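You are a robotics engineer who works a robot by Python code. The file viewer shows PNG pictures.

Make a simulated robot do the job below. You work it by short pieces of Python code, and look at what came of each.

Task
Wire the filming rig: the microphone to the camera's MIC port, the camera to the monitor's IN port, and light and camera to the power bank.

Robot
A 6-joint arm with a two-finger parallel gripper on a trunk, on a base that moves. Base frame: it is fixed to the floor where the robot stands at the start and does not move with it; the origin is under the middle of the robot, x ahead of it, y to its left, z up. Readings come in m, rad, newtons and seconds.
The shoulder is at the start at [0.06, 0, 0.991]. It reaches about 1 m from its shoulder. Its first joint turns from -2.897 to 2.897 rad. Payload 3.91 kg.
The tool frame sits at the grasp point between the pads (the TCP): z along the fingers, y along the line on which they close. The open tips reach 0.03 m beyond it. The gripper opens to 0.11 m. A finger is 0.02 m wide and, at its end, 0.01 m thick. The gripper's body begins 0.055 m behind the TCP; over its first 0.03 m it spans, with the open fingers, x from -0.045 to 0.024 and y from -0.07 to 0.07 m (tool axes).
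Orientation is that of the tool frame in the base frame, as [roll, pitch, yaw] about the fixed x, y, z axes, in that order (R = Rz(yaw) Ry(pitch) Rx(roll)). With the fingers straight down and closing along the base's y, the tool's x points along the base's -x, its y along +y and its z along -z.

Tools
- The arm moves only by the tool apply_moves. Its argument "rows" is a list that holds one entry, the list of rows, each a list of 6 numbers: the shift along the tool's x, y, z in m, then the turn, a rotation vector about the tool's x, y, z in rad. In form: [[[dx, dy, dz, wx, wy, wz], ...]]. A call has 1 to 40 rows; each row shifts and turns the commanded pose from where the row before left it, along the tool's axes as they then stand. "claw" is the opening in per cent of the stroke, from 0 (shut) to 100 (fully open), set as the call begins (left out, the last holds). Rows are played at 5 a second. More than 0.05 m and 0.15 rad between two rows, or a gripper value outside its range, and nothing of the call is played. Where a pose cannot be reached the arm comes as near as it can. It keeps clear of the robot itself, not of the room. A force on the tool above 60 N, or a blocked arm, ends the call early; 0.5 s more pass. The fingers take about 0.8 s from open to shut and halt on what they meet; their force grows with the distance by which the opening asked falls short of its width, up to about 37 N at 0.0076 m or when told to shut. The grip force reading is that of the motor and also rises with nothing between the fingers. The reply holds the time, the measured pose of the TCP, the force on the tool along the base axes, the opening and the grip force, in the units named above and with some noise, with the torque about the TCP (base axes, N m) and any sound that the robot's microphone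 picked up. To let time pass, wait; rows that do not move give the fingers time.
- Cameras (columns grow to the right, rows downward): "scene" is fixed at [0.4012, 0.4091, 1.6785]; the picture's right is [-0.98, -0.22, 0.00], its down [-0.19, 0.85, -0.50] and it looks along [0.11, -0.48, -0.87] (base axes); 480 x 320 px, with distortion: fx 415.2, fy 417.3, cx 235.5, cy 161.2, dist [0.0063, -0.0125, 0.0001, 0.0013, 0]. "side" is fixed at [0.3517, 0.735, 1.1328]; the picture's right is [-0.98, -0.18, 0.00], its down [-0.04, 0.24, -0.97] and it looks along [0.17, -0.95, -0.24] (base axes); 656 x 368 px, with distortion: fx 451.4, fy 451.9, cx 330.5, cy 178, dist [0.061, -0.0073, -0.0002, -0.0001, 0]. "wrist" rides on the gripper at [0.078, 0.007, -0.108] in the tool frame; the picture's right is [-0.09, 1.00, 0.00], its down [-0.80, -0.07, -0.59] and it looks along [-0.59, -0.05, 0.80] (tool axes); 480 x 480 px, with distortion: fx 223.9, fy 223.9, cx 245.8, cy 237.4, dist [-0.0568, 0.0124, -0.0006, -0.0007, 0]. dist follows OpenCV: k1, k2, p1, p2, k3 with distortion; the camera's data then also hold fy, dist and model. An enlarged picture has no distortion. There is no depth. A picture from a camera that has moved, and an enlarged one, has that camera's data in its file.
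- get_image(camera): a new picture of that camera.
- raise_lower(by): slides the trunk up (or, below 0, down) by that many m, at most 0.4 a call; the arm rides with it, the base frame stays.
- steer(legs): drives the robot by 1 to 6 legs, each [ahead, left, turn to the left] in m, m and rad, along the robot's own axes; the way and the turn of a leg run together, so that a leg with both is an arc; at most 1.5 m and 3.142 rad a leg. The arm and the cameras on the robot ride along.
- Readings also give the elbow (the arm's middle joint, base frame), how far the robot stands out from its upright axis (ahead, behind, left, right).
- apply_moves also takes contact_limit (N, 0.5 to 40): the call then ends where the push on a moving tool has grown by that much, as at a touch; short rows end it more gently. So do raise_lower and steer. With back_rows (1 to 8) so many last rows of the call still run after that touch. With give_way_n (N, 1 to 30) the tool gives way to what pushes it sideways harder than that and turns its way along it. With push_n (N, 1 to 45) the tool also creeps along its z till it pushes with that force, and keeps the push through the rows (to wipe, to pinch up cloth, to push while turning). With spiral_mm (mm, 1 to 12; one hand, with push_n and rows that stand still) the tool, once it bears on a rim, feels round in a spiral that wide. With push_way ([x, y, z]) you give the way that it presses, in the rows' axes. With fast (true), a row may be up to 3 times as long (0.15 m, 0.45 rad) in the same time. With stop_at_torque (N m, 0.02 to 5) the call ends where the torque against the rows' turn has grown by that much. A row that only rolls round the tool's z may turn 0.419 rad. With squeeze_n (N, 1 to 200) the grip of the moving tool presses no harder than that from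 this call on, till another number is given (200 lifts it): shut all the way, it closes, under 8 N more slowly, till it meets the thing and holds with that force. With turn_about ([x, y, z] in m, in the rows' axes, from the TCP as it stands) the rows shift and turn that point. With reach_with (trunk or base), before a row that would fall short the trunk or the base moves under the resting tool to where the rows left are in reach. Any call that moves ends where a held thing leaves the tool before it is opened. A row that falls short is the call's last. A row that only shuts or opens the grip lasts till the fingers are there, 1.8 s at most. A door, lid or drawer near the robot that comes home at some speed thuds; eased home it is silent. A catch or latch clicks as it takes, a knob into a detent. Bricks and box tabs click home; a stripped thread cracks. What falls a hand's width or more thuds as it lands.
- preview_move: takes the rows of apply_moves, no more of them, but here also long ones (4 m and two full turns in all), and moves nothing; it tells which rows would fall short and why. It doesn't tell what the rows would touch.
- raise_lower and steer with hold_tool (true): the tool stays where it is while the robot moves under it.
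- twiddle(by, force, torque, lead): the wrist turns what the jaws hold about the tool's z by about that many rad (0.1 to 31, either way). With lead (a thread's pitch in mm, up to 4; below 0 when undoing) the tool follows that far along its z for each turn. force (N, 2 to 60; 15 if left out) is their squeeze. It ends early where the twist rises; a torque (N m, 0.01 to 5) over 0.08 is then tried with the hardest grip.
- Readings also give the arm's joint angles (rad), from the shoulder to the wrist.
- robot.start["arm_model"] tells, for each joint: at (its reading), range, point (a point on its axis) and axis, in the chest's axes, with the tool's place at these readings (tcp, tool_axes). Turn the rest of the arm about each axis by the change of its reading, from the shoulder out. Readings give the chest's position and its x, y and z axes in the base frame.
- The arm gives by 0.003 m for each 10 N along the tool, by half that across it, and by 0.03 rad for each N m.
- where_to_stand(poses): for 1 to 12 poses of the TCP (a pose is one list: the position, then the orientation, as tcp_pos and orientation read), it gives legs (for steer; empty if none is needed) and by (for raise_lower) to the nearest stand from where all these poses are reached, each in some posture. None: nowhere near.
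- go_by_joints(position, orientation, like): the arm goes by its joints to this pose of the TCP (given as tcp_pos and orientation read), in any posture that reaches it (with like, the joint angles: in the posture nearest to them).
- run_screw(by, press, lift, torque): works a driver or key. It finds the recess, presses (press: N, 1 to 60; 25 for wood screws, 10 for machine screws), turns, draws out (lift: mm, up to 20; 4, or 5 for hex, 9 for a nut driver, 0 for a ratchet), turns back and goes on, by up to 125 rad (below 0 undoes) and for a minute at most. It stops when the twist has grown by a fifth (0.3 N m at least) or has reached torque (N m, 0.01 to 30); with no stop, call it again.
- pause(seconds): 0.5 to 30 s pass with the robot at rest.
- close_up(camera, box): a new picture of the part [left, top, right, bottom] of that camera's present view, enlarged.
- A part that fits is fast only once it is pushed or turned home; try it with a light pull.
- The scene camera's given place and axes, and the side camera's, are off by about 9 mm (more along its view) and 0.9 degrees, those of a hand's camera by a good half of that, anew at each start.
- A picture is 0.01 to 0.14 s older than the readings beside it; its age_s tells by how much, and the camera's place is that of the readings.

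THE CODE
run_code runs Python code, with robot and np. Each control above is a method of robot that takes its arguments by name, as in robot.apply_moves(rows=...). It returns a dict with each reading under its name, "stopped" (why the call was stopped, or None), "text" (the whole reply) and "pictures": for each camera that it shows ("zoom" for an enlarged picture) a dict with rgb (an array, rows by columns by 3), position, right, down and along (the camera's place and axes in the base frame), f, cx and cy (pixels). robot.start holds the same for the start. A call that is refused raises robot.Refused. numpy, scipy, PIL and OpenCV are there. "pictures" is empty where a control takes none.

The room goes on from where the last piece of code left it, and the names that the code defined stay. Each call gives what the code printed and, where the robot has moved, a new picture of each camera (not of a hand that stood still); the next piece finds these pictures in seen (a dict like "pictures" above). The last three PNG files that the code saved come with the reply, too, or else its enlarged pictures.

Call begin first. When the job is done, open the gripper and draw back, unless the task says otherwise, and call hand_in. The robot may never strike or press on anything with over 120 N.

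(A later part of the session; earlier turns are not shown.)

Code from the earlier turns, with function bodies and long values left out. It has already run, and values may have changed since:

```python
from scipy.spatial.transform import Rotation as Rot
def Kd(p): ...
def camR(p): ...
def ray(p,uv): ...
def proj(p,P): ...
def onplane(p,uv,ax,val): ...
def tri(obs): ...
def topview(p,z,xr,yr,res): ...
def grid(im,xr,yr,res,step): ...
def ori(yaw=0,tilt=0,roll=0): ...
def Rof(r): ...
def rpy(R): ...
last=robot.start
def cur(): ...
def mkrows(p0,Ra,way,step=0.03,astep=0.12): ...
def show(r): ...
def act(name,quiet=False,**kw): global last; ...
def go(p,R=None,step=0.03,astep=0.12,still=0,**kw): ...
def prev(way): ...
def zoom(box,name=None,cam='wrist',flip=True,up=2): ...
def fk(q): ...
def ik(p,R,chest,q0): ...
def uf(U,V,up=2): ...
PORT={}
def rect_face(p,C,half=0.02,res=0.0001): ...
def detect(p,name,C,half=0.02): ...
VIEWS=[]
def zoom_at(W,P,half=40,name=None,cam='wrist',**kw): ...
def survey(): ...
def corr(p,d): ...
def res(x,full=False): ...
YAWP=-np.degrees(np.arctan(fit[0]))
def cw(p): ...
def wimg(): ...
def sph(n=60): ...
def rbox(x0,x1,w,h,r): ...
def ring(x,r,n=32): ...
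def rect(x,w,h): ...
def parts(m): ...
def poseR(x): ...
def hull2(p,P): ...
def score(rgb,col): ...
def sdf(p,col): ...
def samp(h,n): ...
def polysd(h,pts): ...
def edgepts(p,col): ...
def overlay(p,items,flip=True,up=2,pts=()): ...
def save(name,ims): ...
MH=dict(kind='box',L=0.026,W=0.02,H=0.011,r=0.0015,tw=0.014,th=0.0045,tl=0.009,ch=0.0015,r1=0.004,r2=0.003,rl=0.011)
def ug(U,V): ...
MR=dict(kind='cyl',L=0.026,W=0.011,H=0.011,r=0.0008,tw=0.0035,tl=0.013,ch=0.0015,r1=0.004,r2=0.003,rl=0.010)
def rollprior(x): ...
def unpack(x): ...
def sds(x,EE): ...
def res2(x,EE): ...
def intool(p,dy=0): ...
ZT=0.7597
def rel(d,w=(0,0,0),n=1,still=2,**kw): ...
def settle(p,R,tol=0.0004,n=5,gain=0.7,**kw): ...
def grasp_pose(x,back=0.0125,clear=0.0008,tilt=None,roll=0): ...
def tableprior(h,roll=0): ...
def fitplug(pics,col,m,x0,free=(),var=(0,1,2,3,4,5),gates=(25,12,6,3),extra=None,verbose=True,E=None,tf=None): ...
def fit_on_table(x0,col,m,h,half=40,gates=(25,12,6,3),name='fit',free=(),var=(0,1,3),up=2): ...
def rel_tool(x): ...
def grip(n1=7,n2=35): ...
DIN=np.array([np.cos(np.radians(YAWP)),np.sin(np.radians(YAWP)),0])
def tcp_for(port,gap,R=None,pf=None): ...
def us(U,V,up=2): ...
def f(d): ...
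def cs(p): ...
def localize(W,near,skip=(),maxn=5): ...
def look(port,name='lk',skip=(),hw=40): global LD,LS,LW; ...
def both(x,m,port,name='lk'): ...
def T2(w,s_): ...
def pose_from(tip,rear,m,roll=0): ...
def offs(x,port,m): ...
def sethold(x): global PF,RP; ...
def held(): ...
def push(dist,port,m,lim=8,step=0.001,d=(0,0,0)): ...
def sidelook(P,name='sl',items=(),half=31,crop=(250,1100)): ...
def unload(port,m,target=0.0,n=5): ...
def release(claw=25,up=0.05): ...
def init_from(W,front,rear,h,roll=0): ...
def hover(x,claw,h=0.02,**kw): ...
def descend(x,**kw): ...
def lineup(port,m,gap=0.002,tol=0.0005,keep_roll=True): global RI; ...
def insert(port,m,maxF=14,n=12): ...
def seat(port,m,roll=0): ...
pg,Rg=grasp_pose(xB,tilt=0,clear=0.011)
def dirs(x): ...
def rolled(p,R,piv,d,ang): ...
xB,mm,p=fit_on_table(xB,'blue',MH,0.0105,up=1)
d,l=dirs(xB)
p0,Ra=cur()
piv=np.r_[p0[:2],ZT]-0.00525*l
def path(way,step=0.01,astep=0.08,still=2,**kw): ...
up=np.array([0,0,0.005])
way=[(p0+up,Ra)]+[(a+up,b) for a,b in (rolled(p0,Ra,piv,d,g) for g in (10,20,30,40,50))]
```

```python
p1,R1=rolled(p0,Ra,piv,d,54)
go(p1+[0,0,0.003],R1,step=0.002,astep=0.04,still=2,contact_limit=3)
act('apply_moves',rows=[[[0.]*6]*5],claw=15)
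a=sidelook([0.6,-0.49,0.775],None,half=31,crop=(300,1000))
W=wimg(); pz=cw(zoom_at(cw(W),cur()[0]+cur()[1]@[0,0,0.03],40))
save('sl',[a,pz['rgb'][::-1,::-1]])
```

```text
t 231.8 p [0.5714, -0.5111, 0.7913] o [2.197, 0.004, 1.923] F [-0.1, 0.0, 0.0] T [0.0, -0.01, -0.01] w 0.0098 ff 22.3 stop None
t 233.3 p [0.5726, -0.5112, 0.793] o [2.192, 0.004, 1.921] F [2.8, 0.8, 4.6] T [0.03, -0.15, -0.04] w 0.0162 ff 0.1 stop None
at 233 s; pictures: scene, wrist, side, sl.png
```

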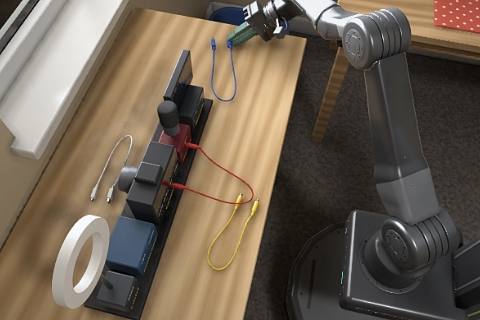

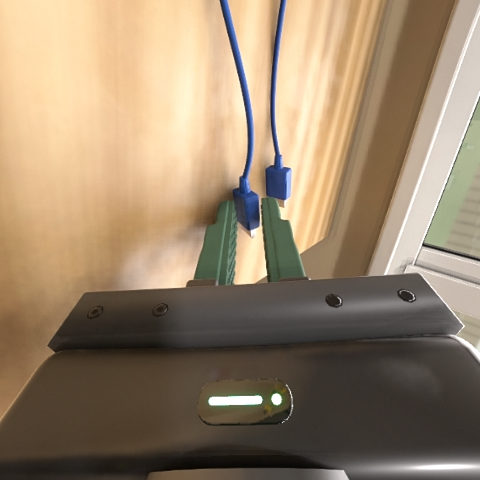

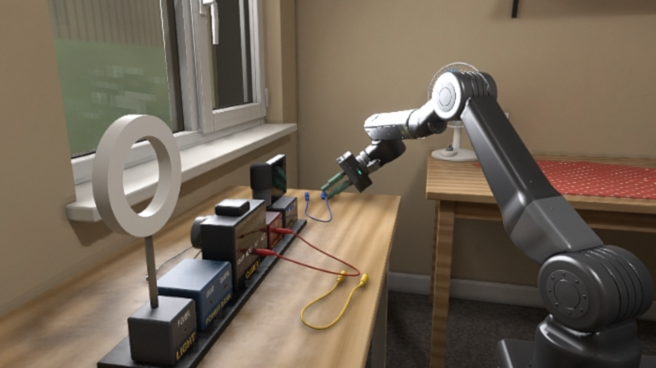

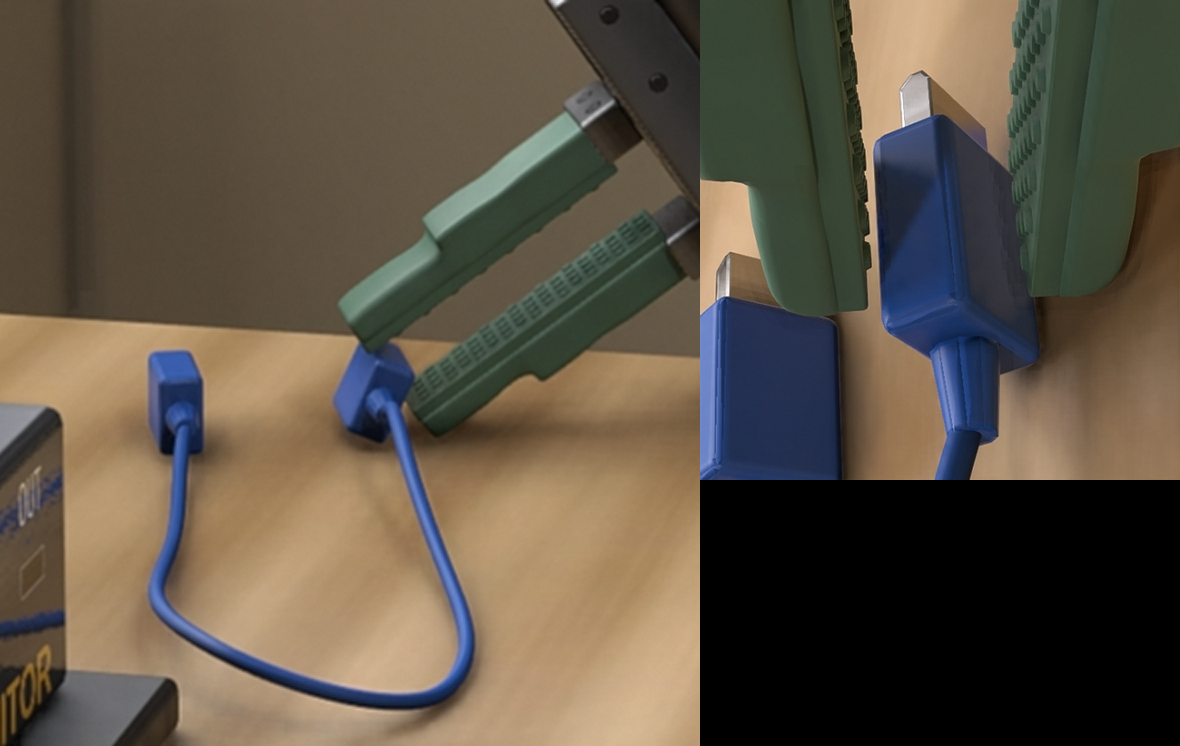

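```python
rel([0,0,0.003],still=1)
p0,Ra=cur()
go(p0-0.025*Ra[:,2]+[0,0,0.003],Ra,step=0.002,still=3)
a=sidelook([0.6,-0.49,0.775],None,half=31,crop=(300,1000))
W=wimg(); pz=cw(zoom_at(cw(W),xB[:3]-0.012*d,40))
save('sl',[a,pz['rgb'][::-1,::-1]])
```

```text
t 233.9 p [0.5706, -0.5103, 0.7931] o [2.196, 0.002, 1.922] F [-0.5, -0.8, 0.4] T [-0.02, 0.01, 0.01] w 0.0172 ff 0.0 stop None
t 237.3 p [0.5505, -0.5181, 0.8106] o [2.198, 0.001, 1.924] F [-1.3, 0.6, -0.1] T [0.0, 0.05, -0.02] w 0.0172 ff 0.0 stop None
at 237 s; pictures: scene, wrist, side, sl.png
```

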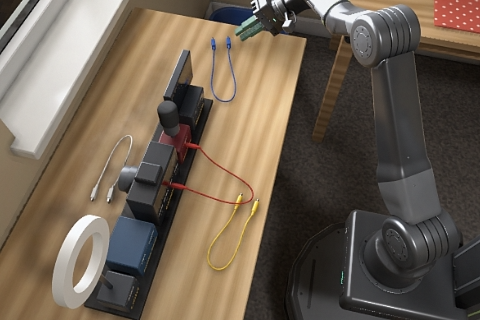

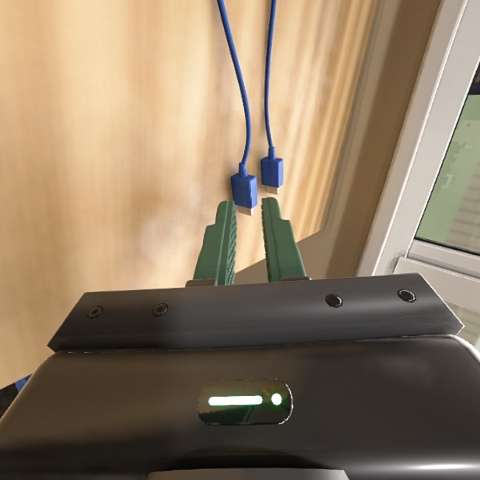

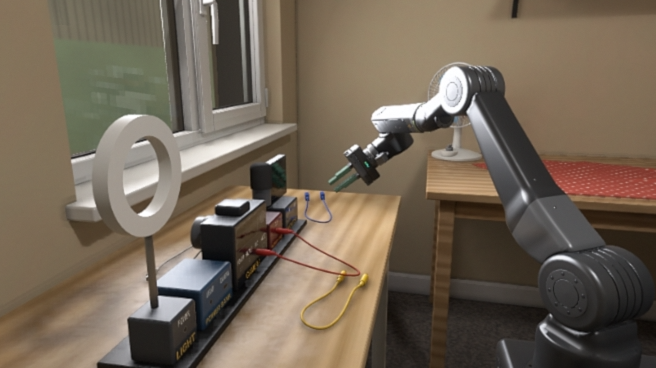

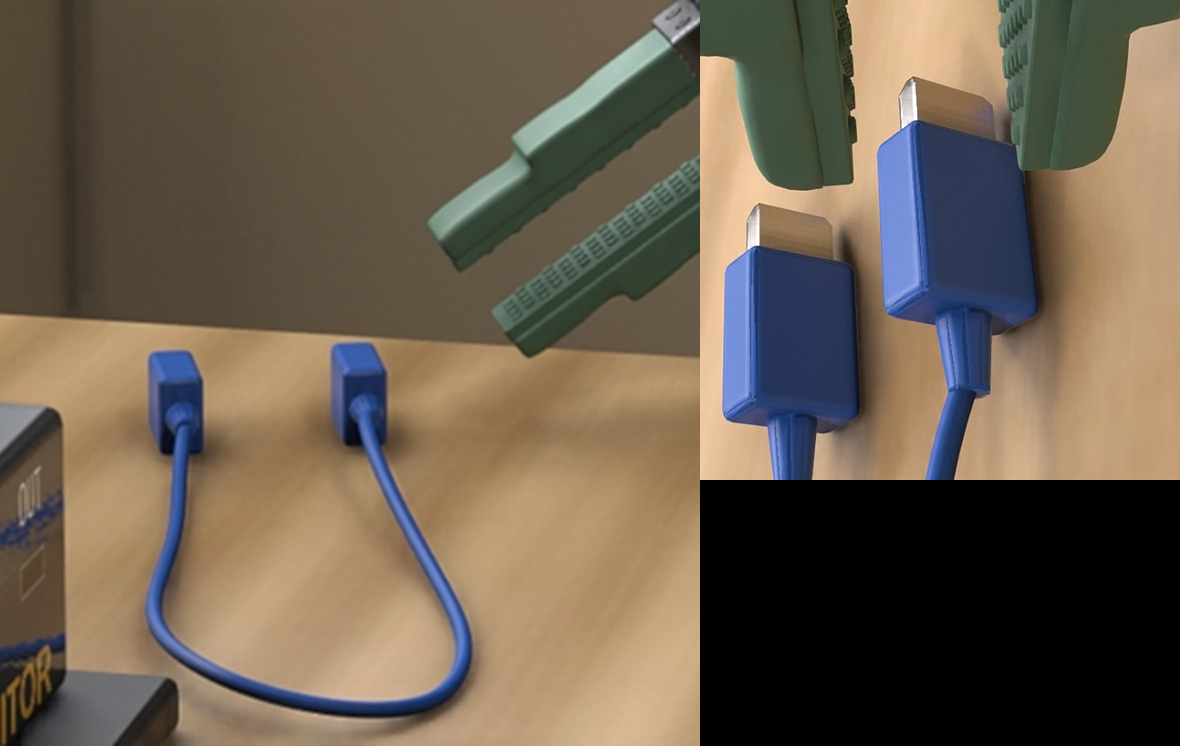

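```python
p0,Ra=cur()
go(p0+[0,0,0.05],Ra)
go([0.54,-0.40,0.92],ori(-30,0))
Sc=robot.get_image(camera='scene')['pictures']['scene']
p=zoom([62,168,142,221],'sc',cam='scene')
```

```text
t 238.2 p [0.5498, -0.5168, 0.8614] o [2.199, 0.002, 1.923] F [0.5, 0.3, -0.3] T [-0.03, 0.0, -0.02] w 0.0172 ff 0.0 stop None
t 240.6 p [0.5404, -0.4011, 0.9212] o [3.14, 0.003, 2.622] F [-0.5, 0.2, -0.1] T [-0.01, 0.0, 0.0] w 0.0172 ff 0.1 stop None
at 241 s; pictures: scene, wrist, side, sc.png
```

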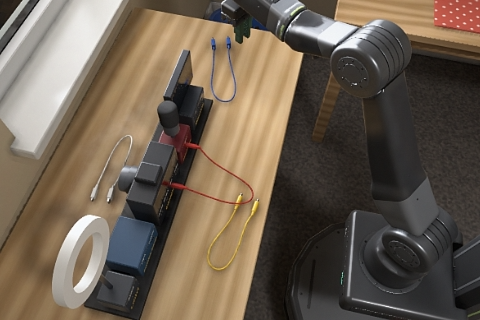

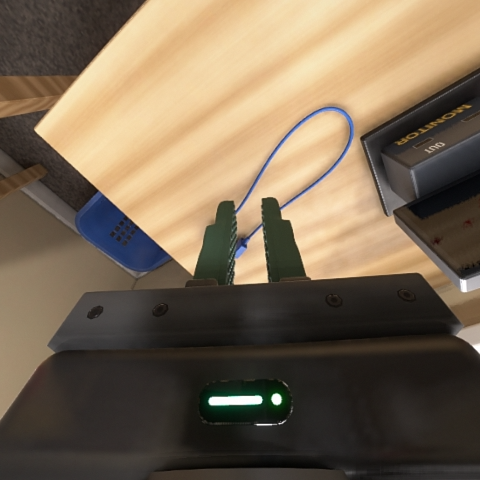

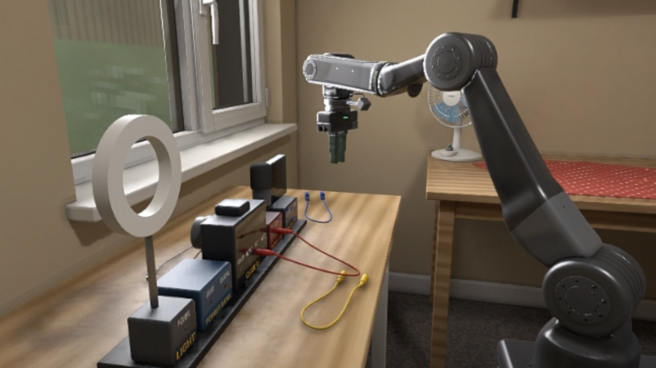

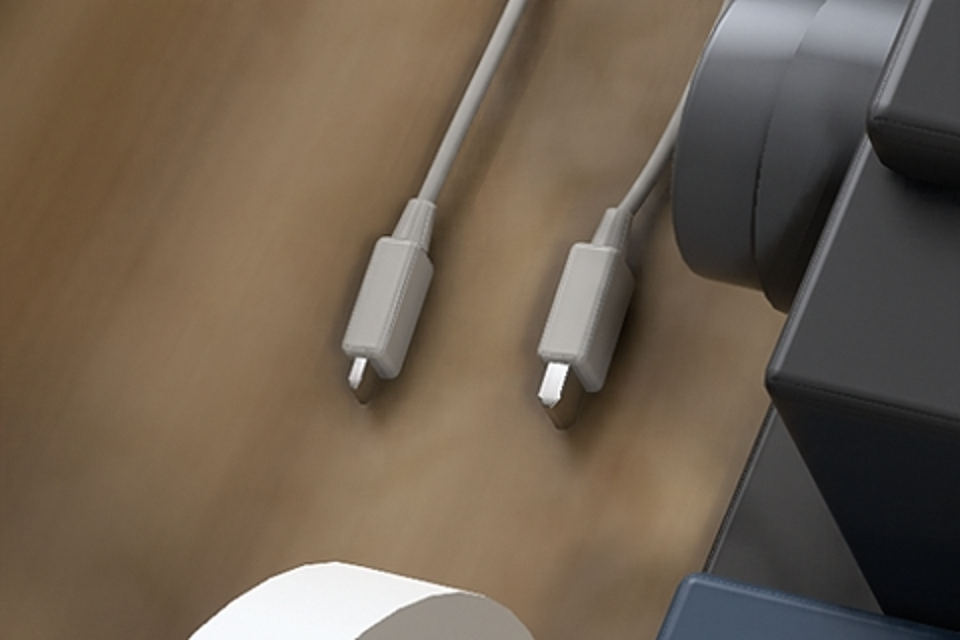

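```python
go([0.42,-0.36,0.88],ori(-90,0),still=3)
W=wimg()
print('other table corner',onplane(Sc,(345,25),2,0.76),onplane(Sc,(480,52),2,0.76))
xr,yr=(0.25,0.70),(-0.62,-0.15)
grid(topview(cw(W),ZT,xr,yr,0.0005),xr,yr,0.0005,0.05).save('top.png')
RH=np.array([[0,0,1.],[1,0,0],[0,1,0]])
for ch in [(0,0,0.79),(0,0,0.9),(-0.15,0,0.79),(-0.15,0,0.9)]:
    for y in (-0.3,-0.45):
        q=np.array([0.9,0.6,0,1.9,1.3,1.2,0.3]); out=[]
        for ph in (90,70,50,30,0):
            R=Rot.from_rotvec(np.array([0,-1,0])*np.radians(ph)).as_matrix()@ori(-90,0)
            P=np.array([0.387,y,0.77+(0.06 if ph<90 else 0)])-0.03*R[:,2]
            q,e=ik(P,R,np.array(ch),q); out.append(q[[0,1,3,4,5,6]].round(2))
        print(ch,y,*out)
```

```text
t 243.0 p [0.4196, -0.3585, 0.8793] o [3.138, 0.005, 1.571] F [0.1, 0.1, 0.2] T [0.0, 0.01, 0.02] w 0.0172 ff 0.1 stop None
other table corner [ 0.29   -0.6566  0.76  ] [-0.1141 -0.6304  0.76  ]
(0, 0, 0.79) -0.3 [ 1.32  0.74  1.93  1.8   1.46 -1.11] [ 1.21  0.33  1.86  1.47  1.08 -0.53] [1.01 0.22 1.76 0.99 0.89 0.01] [0.8  0.22 1.67 0.47 0.93 0.55] [0.6  0.37 1.48 0.   1.3  0.97]
(0, 0, 0.79) -0.45 [ 1.39  0.86  1.52  1.7   1.44 -0.81] [ 1.31  0.58  1.46  1.36  1.19 -0.39] [ 1.17  0.5   1.39  0.94  1.07 -0.  ] [1.02 0.5  1.3  0.5  1.11 0.38] [0.83 0.61 1.12 0.   1.41 0.74]
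(0, 0, 0.9) -0.3 [ 1.32  1.09  1.86  1.81  1.52 -1.38] [ 1.24  0.64  1.92  1.64  1.1  -0.95] [ 1.06  0.46  1.86  1.26  0.78 -0.42] [0.82 0.4  1.79 0.63 0.67 0.31] [0.6  0.5  1.64 0.   1.   0.97]
(0, 0, 0.9) -0.45 [ 1.39  1.11  1.46  1.72  1.47 -1.01] [ 1.32  0.8   1.51  1.46  1.16 -0.67] [ 1.19  0.68  1.47  1.08  0.94 -0.27] [1.03 0.64 1.42 0.58 0.89 0.22] [0.83 0.72 1.27 0.   1.15 0.74]
(-0.15, 0, 0.79) -0.3 [ 0.98  0.79  1.75  2.08  1.25 -1.06] [ 0.87  0.47  1.65  1.61  0.8  -0.44] [0.7  0.4  1.54 0.9  0.68 0.3 ] [0.57 0.44 1.4  0.36 0.88 0.83] [0.45 0.63 1.09 0.   1.42 1.12]
(-0.15, 0, 0.79) -0.45 [ 1.12  0.92  1.36  1.88  1.23 -0.77] [ 1.03  0.68  1.29  1.41  0.96 -0.25] [0.91 0.63 1.19 0.87 0.91 0.25] [0.79 0.67 1.04 0.42 1.09 0.65] [0.66 0.86 0.7  0.   1.59 0.91]
(-0.15, 0, 0.9) -0.3 [ 0.98  1.09  1.7   2.13  1.38 -1.27] [ 0.91  0.72  1.71  1.85  0.88 -0.84] [ 0.74  0.59  1.61  1.23  0.58 -0.13] [0.57 0.59 1.52 0.47 0.64 0.67] [0.45 0.73 1.25 0.   1.16 1.12]
(-0.15, 0, 0.9) -0.45 [ 1.12  1.15  1.31  1.93  1.3  -0.94] [ 1.05  0.87  1.33  1.57  0.96 -0.54] [ 0.93  0.78  1.26  1.04  0.79 -0.01] [0.8  0.79 1.16 0.49 0.87 0.52] [0.66 0.93 0.87 0.   1.34 0.91]
at 243 s; pictures: scene, wrist, side, top.png
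```

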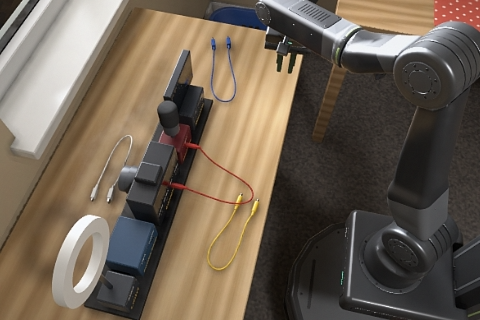

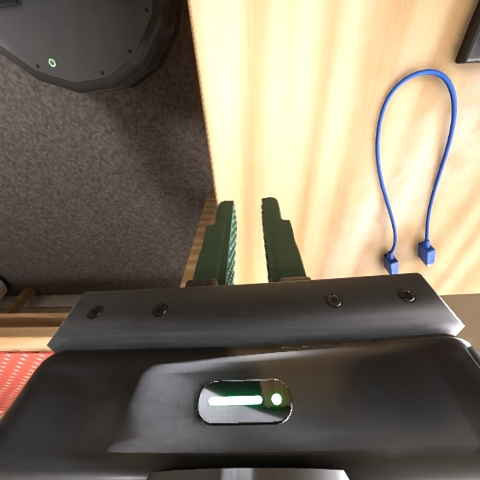

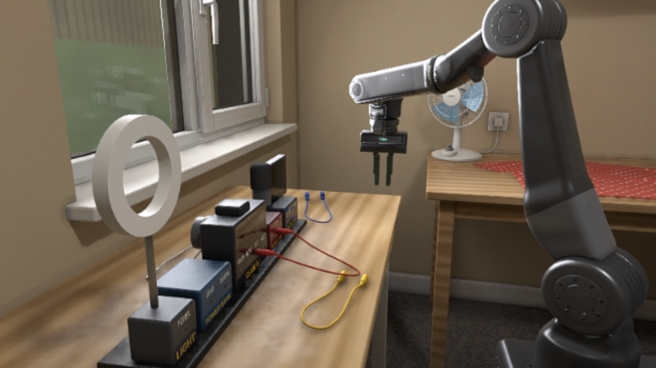

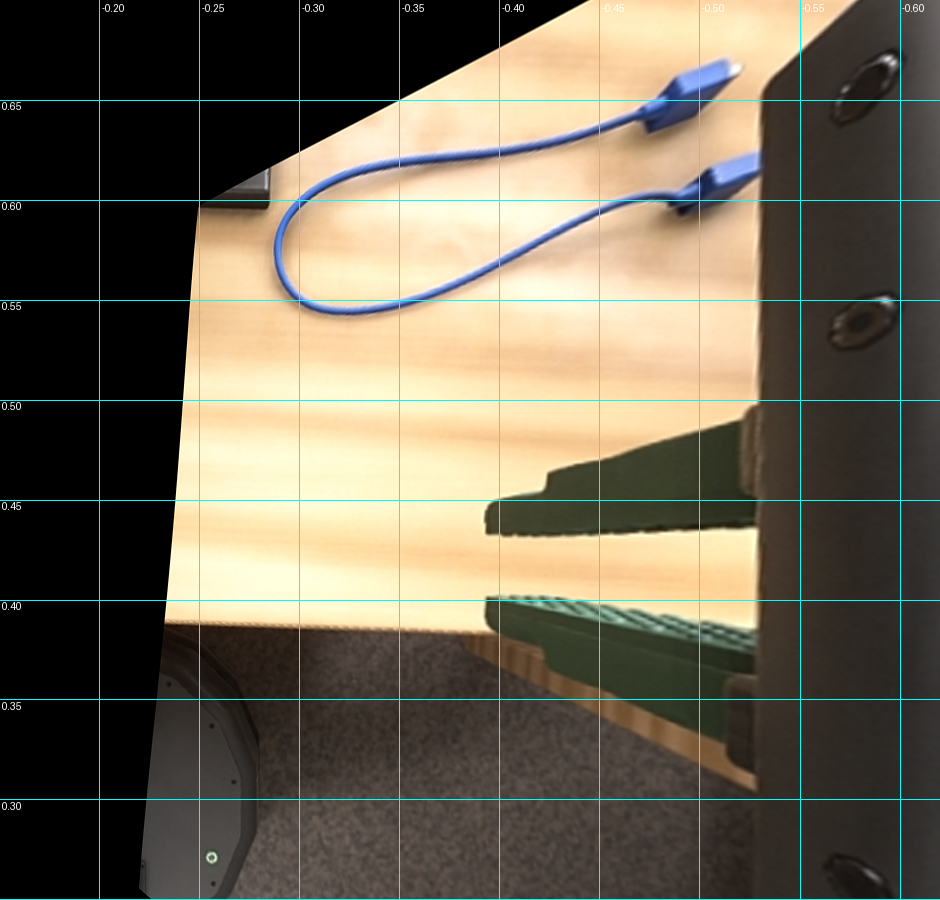

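```python
YE=-90+YAWP
def Rroll(yaw,ph,tilt=0):
    d=np.array([np.cos(np.radians(yaw)),np.sin(np.radians(yaw)),0])
    return Rot.from_rotvec(d*np.radians(ph)).as_matrix()@ori(yaw,tilt)
def tipat(P,R): return (np.array(P)-0.03*R[:,2],R)
way=[tipat([0.37,-0.38,0.86],Rroll(YE,20)),tipat([0.36,-0.38,0.85],Rroll(YE,55)),tipat([0.36,-0.38,0.83],Rroll(YE,90)),tipat([0.36,-0.38,0.771],Rroll(YE,90))]
prev(way)
path(way,step=0.02,astep=0.1,claw=32); print(last['joint angles'],last['elbow'])
a=sidelook([0.37,-0.38,0.765],None,half=31,crop=(300,1000))
W=wimg(); pz=cw(zoom_at(cw(W),[0.375,-0.38,0.765],40))
save('sl',[a,pz['rgb'][::-1,::-1]])
```

```text
every row is in reach
t 248.8 p [0.3306, -0.3794, 0.7714] o [1.573, -0.008, 1.544] F [0.8, -0.2, 0.3] T [0.01, 0.01, 0.01] w 0.035 ff 0.1 stop None
[1.421, 0.782, 0.0, 1.752, 1.716, 1.47, -0.965] [0.1004, -0.2626, 1.1333]
at 249 s; pictures: scene, wrist, side, sl.png
```

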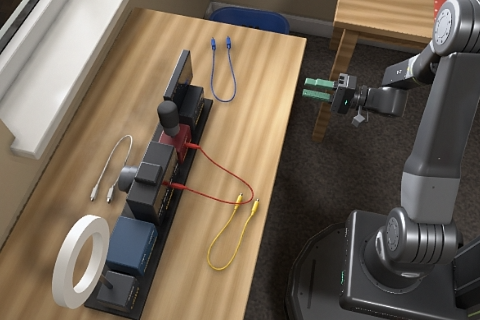

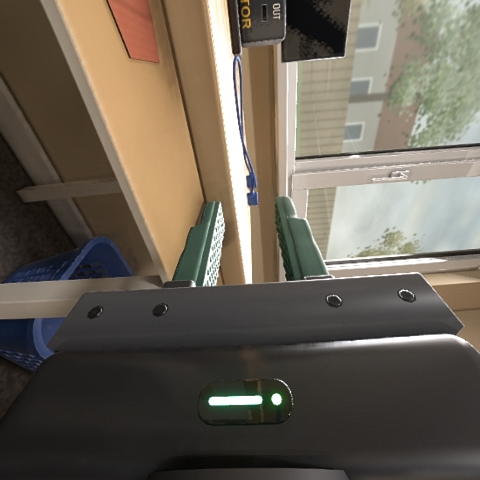

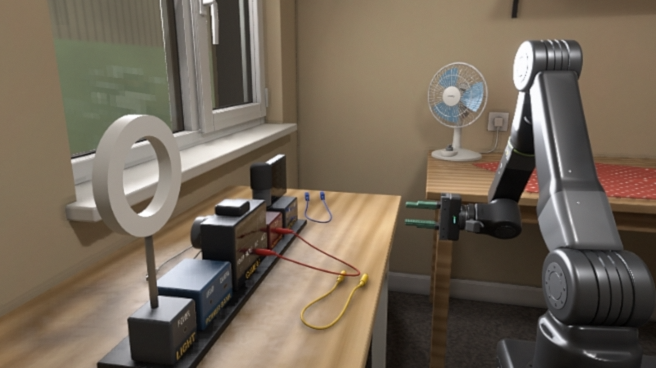

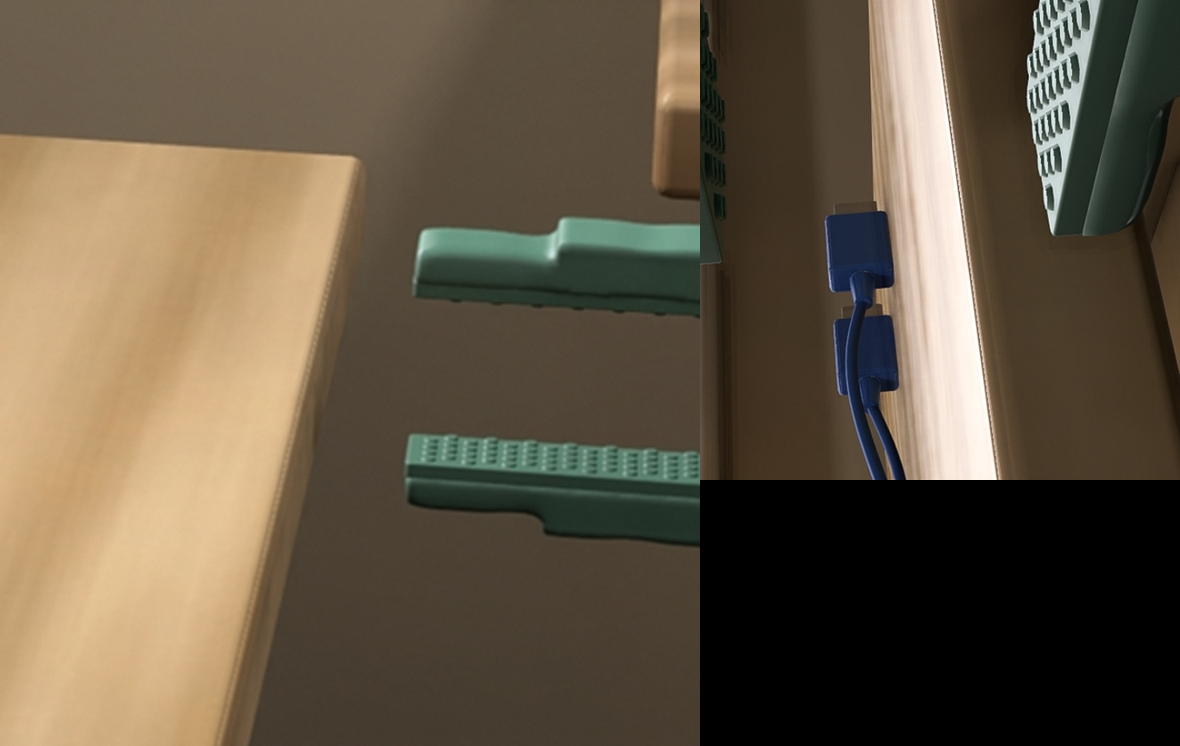

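```python
RHZ=Rroll(YE,90); NE=RHZ[:,2].copy()
rel(NE*0.014,n=3,still=2)
r=rel(NE*0.016,n=16,still=0,contact_limit=2.5)
r=act('pause',seconds=0.6); print(r['mean force'])
p0,Ra=cur(); print('tip',p0+0.03*Ra[:,2])
W=wimg(); pz=cw(zoom_at(cw(W),p0+0.03*Ra[:,2],40))
a=sidelook([0.38,-0.38,0.765],None,half=31,crop=(300,1000))
save('sl',[a,pz['rgb'][::-1,::-1]])
rel(-NE*0.02,n=3,still=1)
path([tipat([0.36,-0.38,0.83],Rroll(YE,90)),tipat([0.36,-0.38,0.85],Rroll(YE,55)),tipat([0.38,-0.40,0.85],Rroll(YE,0)),tipat([0.39,-0.40,0.80],Rroll(YE,0))],step=0.02,astep=0.1,still=3,claw=60)
W=wimg(); pe=cw(zoom_at(cw(W),[0.383,-0.39,ZT],50,'edge'))
```

```text
t 249.9 p [0.3445, -0.3811, 0.7689] o [1.572, -0.003, 1.544] F [-0.2, 0.3, -0.3] T [0.0, 0.02, 0.01] w 0.035 ff 0.1 stop None
t 252.4 p [0.3514, -0.3813, 0.7686] o [1.572, -0.003, 1.544] F [-0.3, 0.4, -0.2] T [0.0, -0.01, 0.0] w 0.035 ff 0.0 stop stopped in row 10: the force on the tool changed by as much as was asked; the commanded pose now lies on the row's line, as far along as the tool got
t 253.0 p [0.3513, -0.3814, 0.7686] o [1.572, -0.003, 1.544] F [-0.4, -0.3, 0.2] T [0.0, -0.02, 0.0] w 0.035 ff 0.1 stop None
[0.33, 0.0, 0.13]
tip [ 0.3813 -0.3822  0.7686]
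t 253.9 p [0.3327, -0.3804, 0.7696] o [1.574, -0.006, 1.541] F [0.3, -0.3, 0.5] T [-0.02, 0.01, -0.02] w 0.035 ff 0.1 stop None
t 259.4 p [0.3916, -0.3991, 0.8306] o [3.139, 0.003, 1.547] F [0.5, 1.0, -0.4] T [0.01, -0.03, 0.04] w 0.0663 ff 0.0 stop None
at 259 s; pictures: scene, wrist, side, sl.png, edge.png
```

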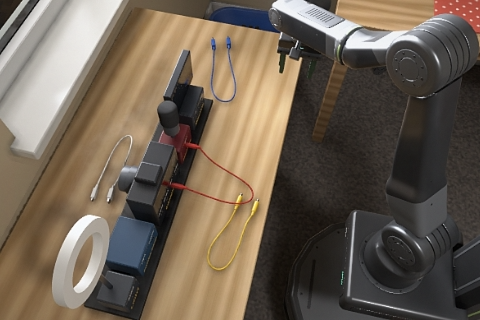

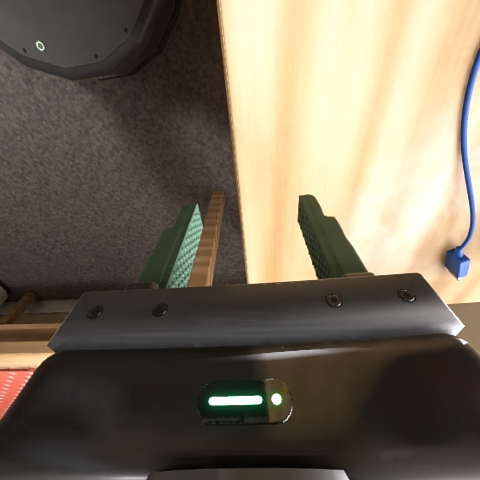

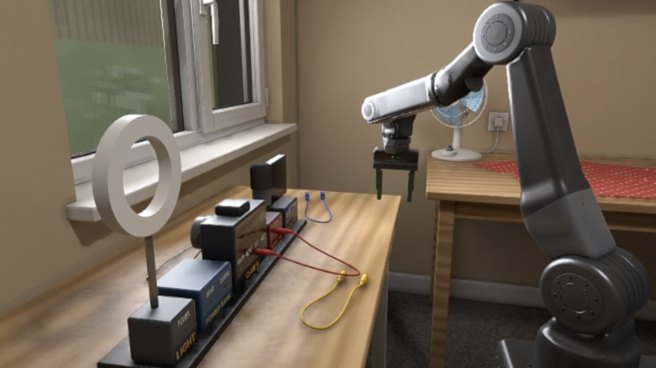

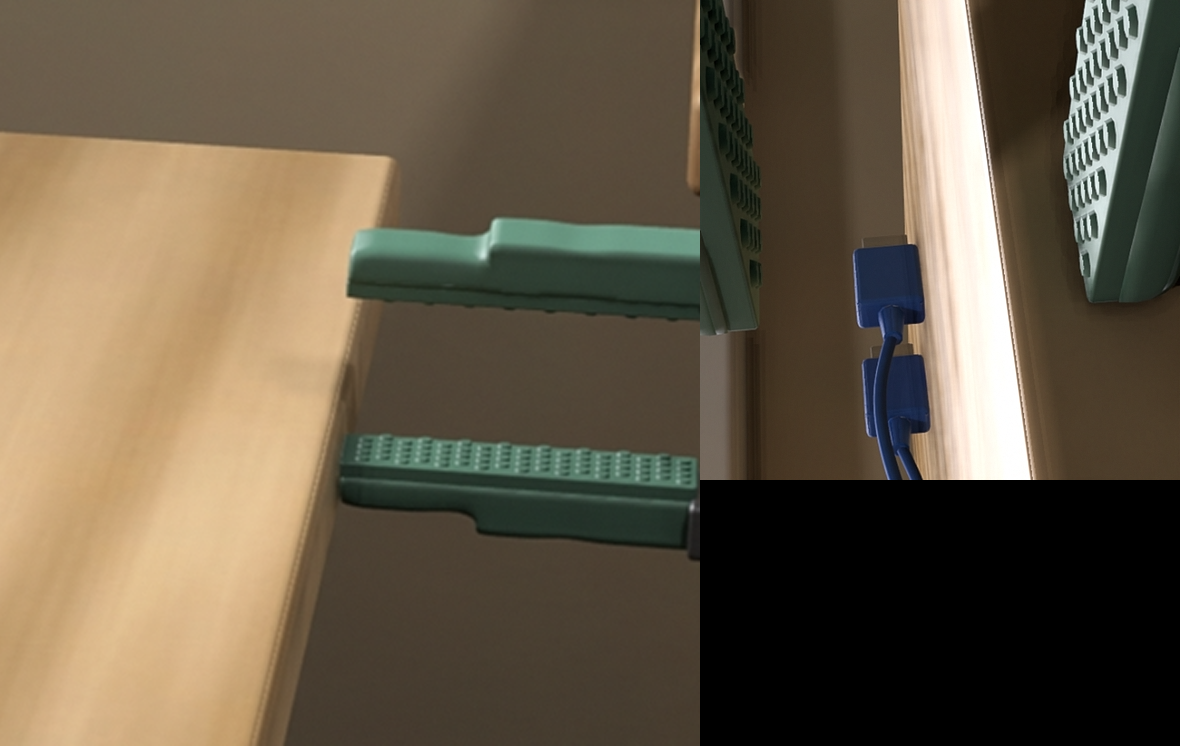

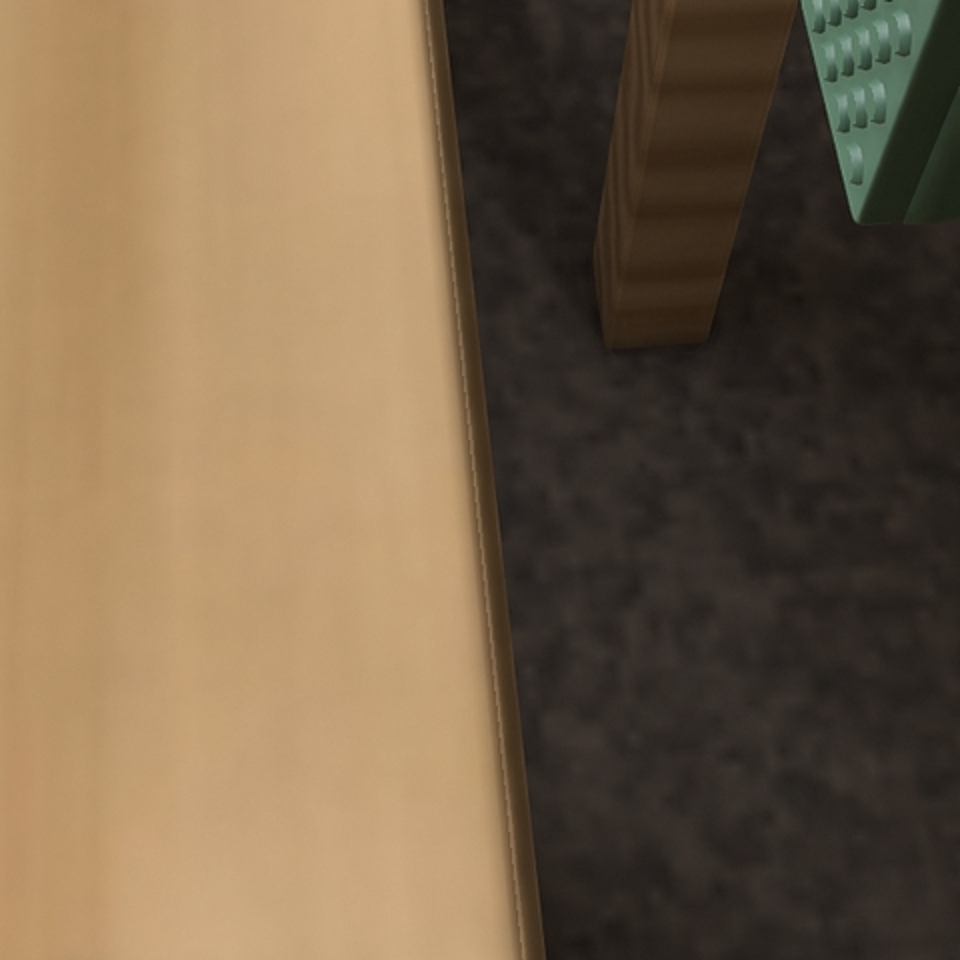

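```python
for u in [(443,0),(495,480),(547,959)]: print(onplane(pe,uf(*u),2,ZT-0.002))
xB=np.array([0.607,-0.511,ZT+0.0105,np.radians(-70),0,np.pi/2])
go([0.52,-0.46,0.87],ori(-75,0),claw=25)
hover(xB,25,h=0.022,tilt=0,clear=0.006)
xB,mm,p=fit_on_table(xB,'blue',MH,0.0105,up=1,gates=(40,25,12,6,3))
```

```text
[ 0.3791 -0.4389  0.7577]
[ 0.3809 -0.3891  0.7577]
[ 0.3822 -0.3516  0.7577]
t 261.4 p [0.5176, -0.4576, 0.8677] o [-3.138, -0.005, 1.833] F [-0.2, 0.5, 0.5] T [0.01, 0.01, -0.02] w 0.03 ff 0.1 stop None
t 263.5 p [0.6028, -0.5009, 0.8588] o [3.136, 0.004, 1.922] F [0.6, 0.1, -0.6] T [0.0, -0.02, 0.0] w 0.0281 ff 0.0 stop None
t 265.9 p [0.6033, -0.4996, 0.8167] o [-3.138, 0.001, 1.921] F [0.0, -0.1, 0.1] T [0.0, -0.01, 0.0] w 0.0281 ff 0.0 stop None
pos [ 0.6047 -0.5135  0.7702] ypr [-70.5   0.   90. ] n [323] med 0.36 {}
at 266 s; pictures: scene, wrist, side, fit.png
```

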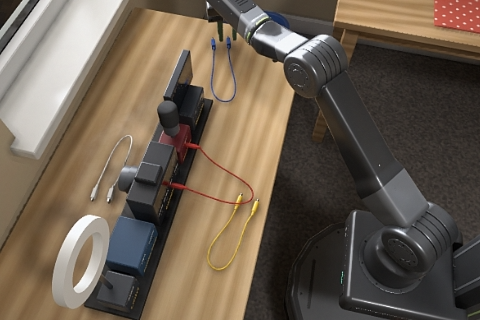

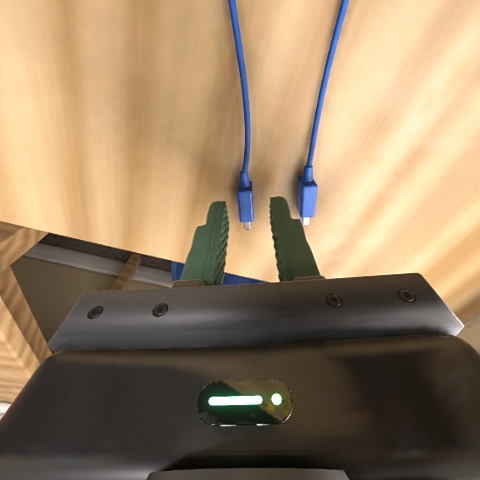

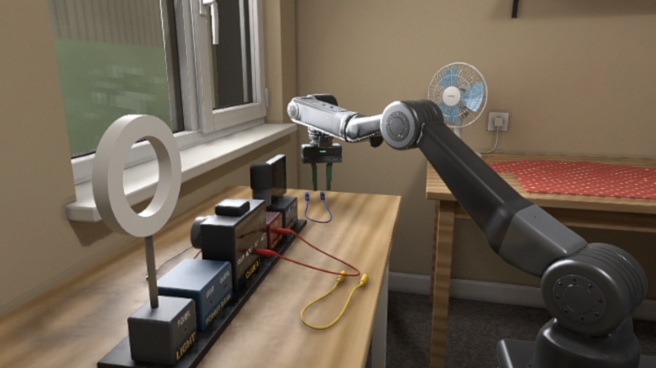

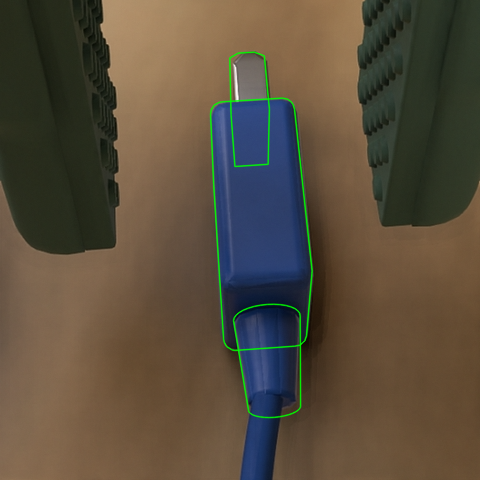

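```python
def xedge(y): return 0.3812+0.0258*(y+0.382)
descend(xB,tilt=0,clear=0.006)
grip(7,25)
p0,Ra=cur(); ZG=p0[2]
xB,mm,p=fit_on_table(xB,'blue',MH,0.0105,up=1,gates=(12,6,3)); sethold(xB)
z=ZG+0.003
path([([p0[0],p0[1],z],Ra),([0.55,-0.485,z],ori(-82,0)),([0.48,-0.465,z],ori(YE,0)),([0.42,-0.45,z],ori(YE,0))],step=0.008,astep=0.05,contact_limit=5)
```

```text
t 267.9 p [0.601, -0.5003, 0.7992] o [-3.137, -0.002, 1.913] F [-0.4, -0.9, -0.3] T [-0.03, 0.02, -0.03] w 0.0281 ff 0.1 stop None
settled 3 err mm [-0.   0.3 -1.8] deg [ 0.1  -0.12  0.03]
t 271.8 p [0.6005, -0.5014, 0.7941] o [3.139, -0.001, 1.912] F [-0.3, -0.5, 0.6] T [-0.02, 0.0, -0.02] w 0.0281 ff 0.1 stop None
t 274.4 p [0.6003, -0.5014, 0.7943] o [-3.138, -0.003, 1.913] F [0.4, 0.8, -0.1] T [0.0, -0.01, 0.02] w 0.0104 ff 9.0 stop None
t 275.9 p [0.6004, -0.5014, 0.7958] o [3.138, -0.002, 1.913] F [-0.7, 0.1, 0.6] T [0.03, 0.03, -0.03] w 0.0099 ff 22.1 stop None
pos [ 0.6033 -0.514   0.7702] ypr [-71.1   0.   90. ] n [226] med 0.6 {}
PF [-12.8791  -1.6261  25.5686] axis [-0.9999 -0.0129 -0.002 ]
t 284.4 p [0.4218, -0.4492, 0.8013] o [-3.134, 0.001, 1.542] F [0.4, -0.5, -1.4] T [0.02, -0.02, 0.01] w 0.0099 ff 22.2 stop None
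at 284 s; pictures: scene, wrist, side, fit.png
```

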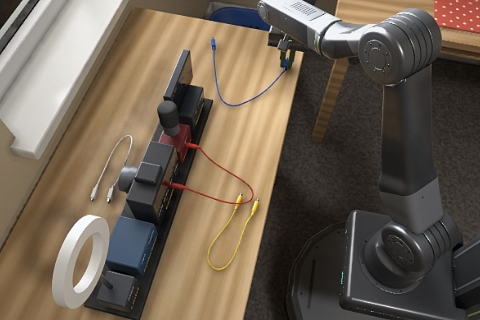

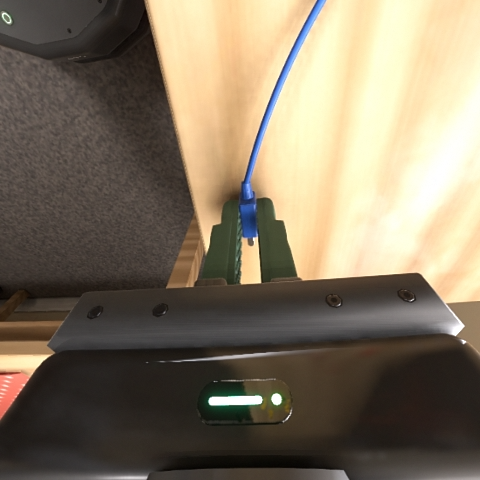

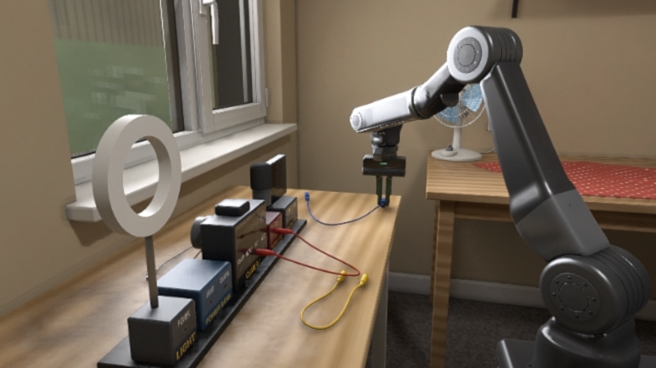

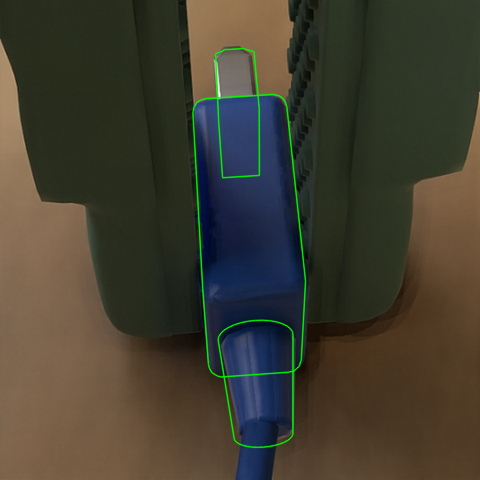

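```python
MOUNT=intool(VIEWS[0]); print(MOUNT['position'],MOUNT['along'])
def toolof(p):
    Rc=camR(p); Rm=camR(MOUNT); Rt=Rc@Rm.T
    return np.array(p['position'])-Rt@MOUNT['position'],Rt
def sync():
    return act('pause',seconds=0.5,quiet=True)
def setdown(maxd=0.008,lim=2.0):
    r=rel([0,0,-maxd],n=int(maxd/0.0007),still=0,contact_limit=lim,quiet=True)
    r2=sync(); print('setdown',(r['stopped'] or '')[:20],r2['tcp_pos'],r2['mean force'])
setdown()
act('apply_moves',rows=[[[0.]*6]*5],claw=20); sync()
xB,mm,p=fit_on_table(held(),'blue',MH,0.0105,up=1,gates=(30,12,6,3)); rel_tool(xB)
W=wimg(); print(toolof(W)[0],cur()[0])
```

```text
[ 0.0779  0.0067 -0.1084] [-0.5916 -0.0532  0.8044]
setdown stopped in row 8: th [0.4194, -0.4496, 0.7958] [-0.18, 0.14, 0.42]
t 288.3 p [0.4199, -0.4495, 0.7958] o [-3.134, 0.006, 1.541] F [1.7, -0.1, 0.0] T [0.02, -0.02, 0.03] w 0.022 ff 0.1 stop None
pos [ 0.4133 -0.4609  0.7702] ypr [-117.3   -0.5   89.4] n [292] med 0.74 {}
plug in tool [-11.5  -6.1  25.7] axis [-0.902 -0.432  0.001] tilt 0.0
[ 0.4199 -0.449   0.7961] [ 0.4199 -0.4495  0.7958]
at 289 s; pictures: scene, wrist, side, fit.png
```

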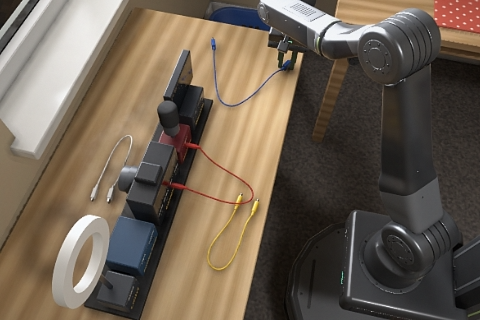

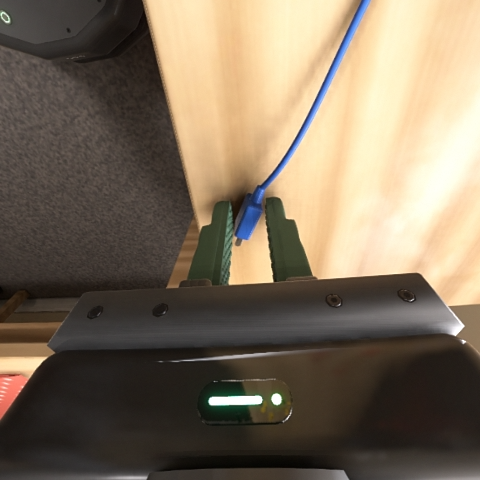

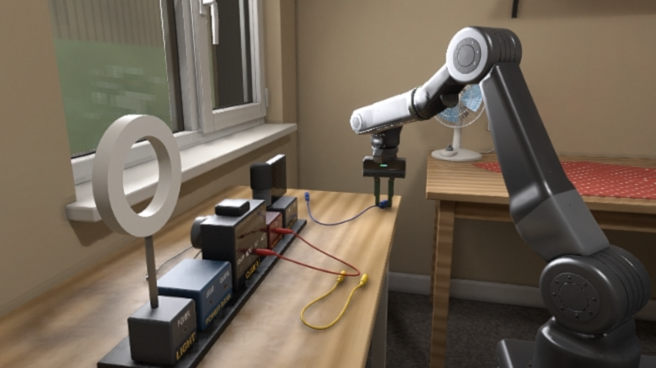

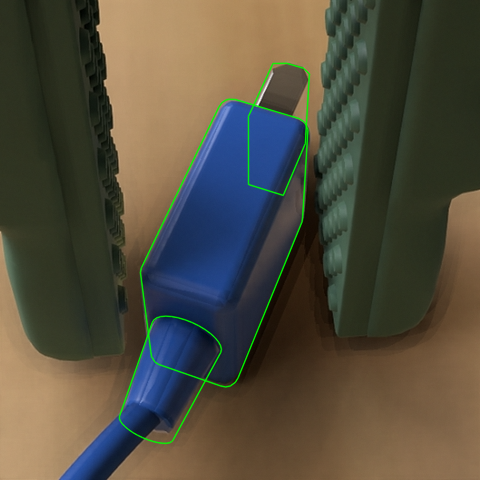

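```python
act('apply_moves',rows=[[[0.]*6]*4],claw=32)
rel([0,0,0.06],n=4,still=1)
xA=np.array([0.647,-0.4966,ZT+0.0105,np.radians(-70),0,np.pi/2])
pg,Rg=grasp_pose(xA,tilt=0,clear=0.006)
prev([(pg+[0,0,0.06],Rg),(pg,Rg)])
r=act('raise_lower',by=0.09,hold_tool=True)
prev([(pg+[0,0,0.06],Rg),(pg,Rg)])
```

```text
t 290.0 p [0.4193, -0.4496, 0.7959] o [-3.132, 0.004, 1.541] F [-0.5, -0.2, -0.8] T [-0.01, -0.01, -0.01] w 0.035 ff 0.0 stop None
t 291.2 p [0.4209, -0.4502, 0.8558] o [-3.132, 0.004, 1.541] F [0.0, -0.1, -0.2] T [0.03, 0.0, 0.01] w 0.035 ff 0.1 stop None
would fall short: row 3 (row 3: joint 3 at its end (1 is at the shoulder); short by 0.014 m and 0.017 rad; another posture of the arm reaches the last pose; with reach_with the robot looks for a place from which the rows are in reach)
t 293.2 p [0.4213, -0.4493, 0.8552] o [-3.132, 0.004, 1.541] F [0.0, -1.1, 0.2] T [0.0, -0.01, 0.02] w 0.035 ff 0.1 stop None
every row is in reach
at 293 s; pictures: scene, wrist, side
```

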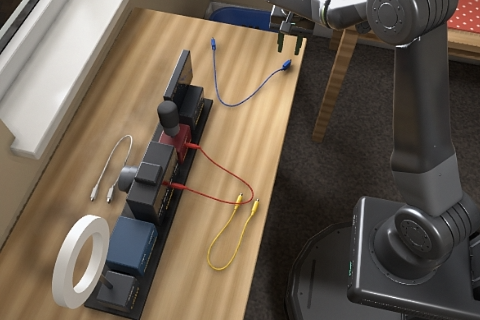

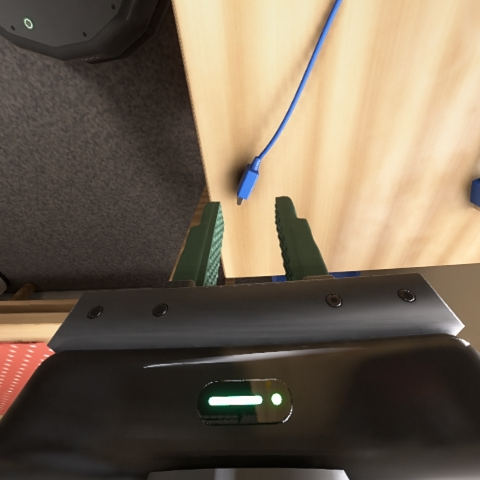

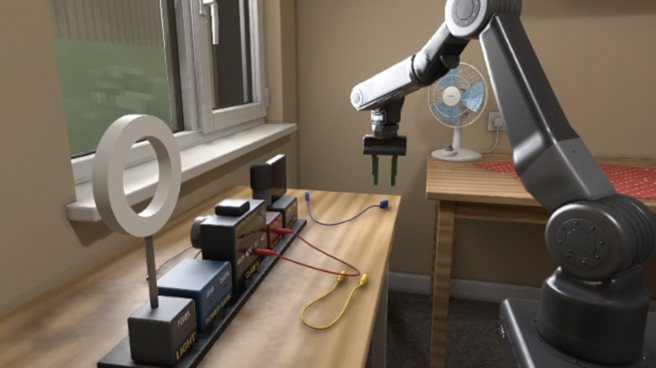

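```python
go([0.56,-0.47,0.86],ori(-75,0),claw=25)
hover(xA,25,h=0.022,tilt=0,clear=0.006); sync(); print(last['joint angles'])
xA,mm,p=fit_on_table(xA,'blue',MH,0.0105,up=1,gates=(40,25,12,6,3))
```

```text
t 295.1 p [0.5602, -0.4697, 0.8603] o [3.139, 0.006, 1.833] F [0.0, 0.0, 0.5] T [-0.02, 0.0, 0.0] w 0.027 ff 0.0 stop None
t 296.4 p [0.6423, -0.4842, 0.8565] o [3.138, -0.004, 1.921] F [-0.1, -0.3, 0.9] T [0.03, 0.05, 0.01] w 0.027 ff 0.1 stop None
t 298.7 p [0.6418, -0.4854, 0.8156] o [3.14, 0.003, 1.921] F [-0.1, -0.4, -0.5] T [-0.06, 0.0, 0.0] w 0.027 ff 0.0 stop None
[0.609, 1.244, 0.0, 0.3, 0.0, 1.593, 0.611]
pos [ 0.6469 -0.4968  0.7702] ypr [-69.2   0.   90. ] n [320] med 0.45 {}
at 299 s; pictures: scene, wrist, side, fit.png
```

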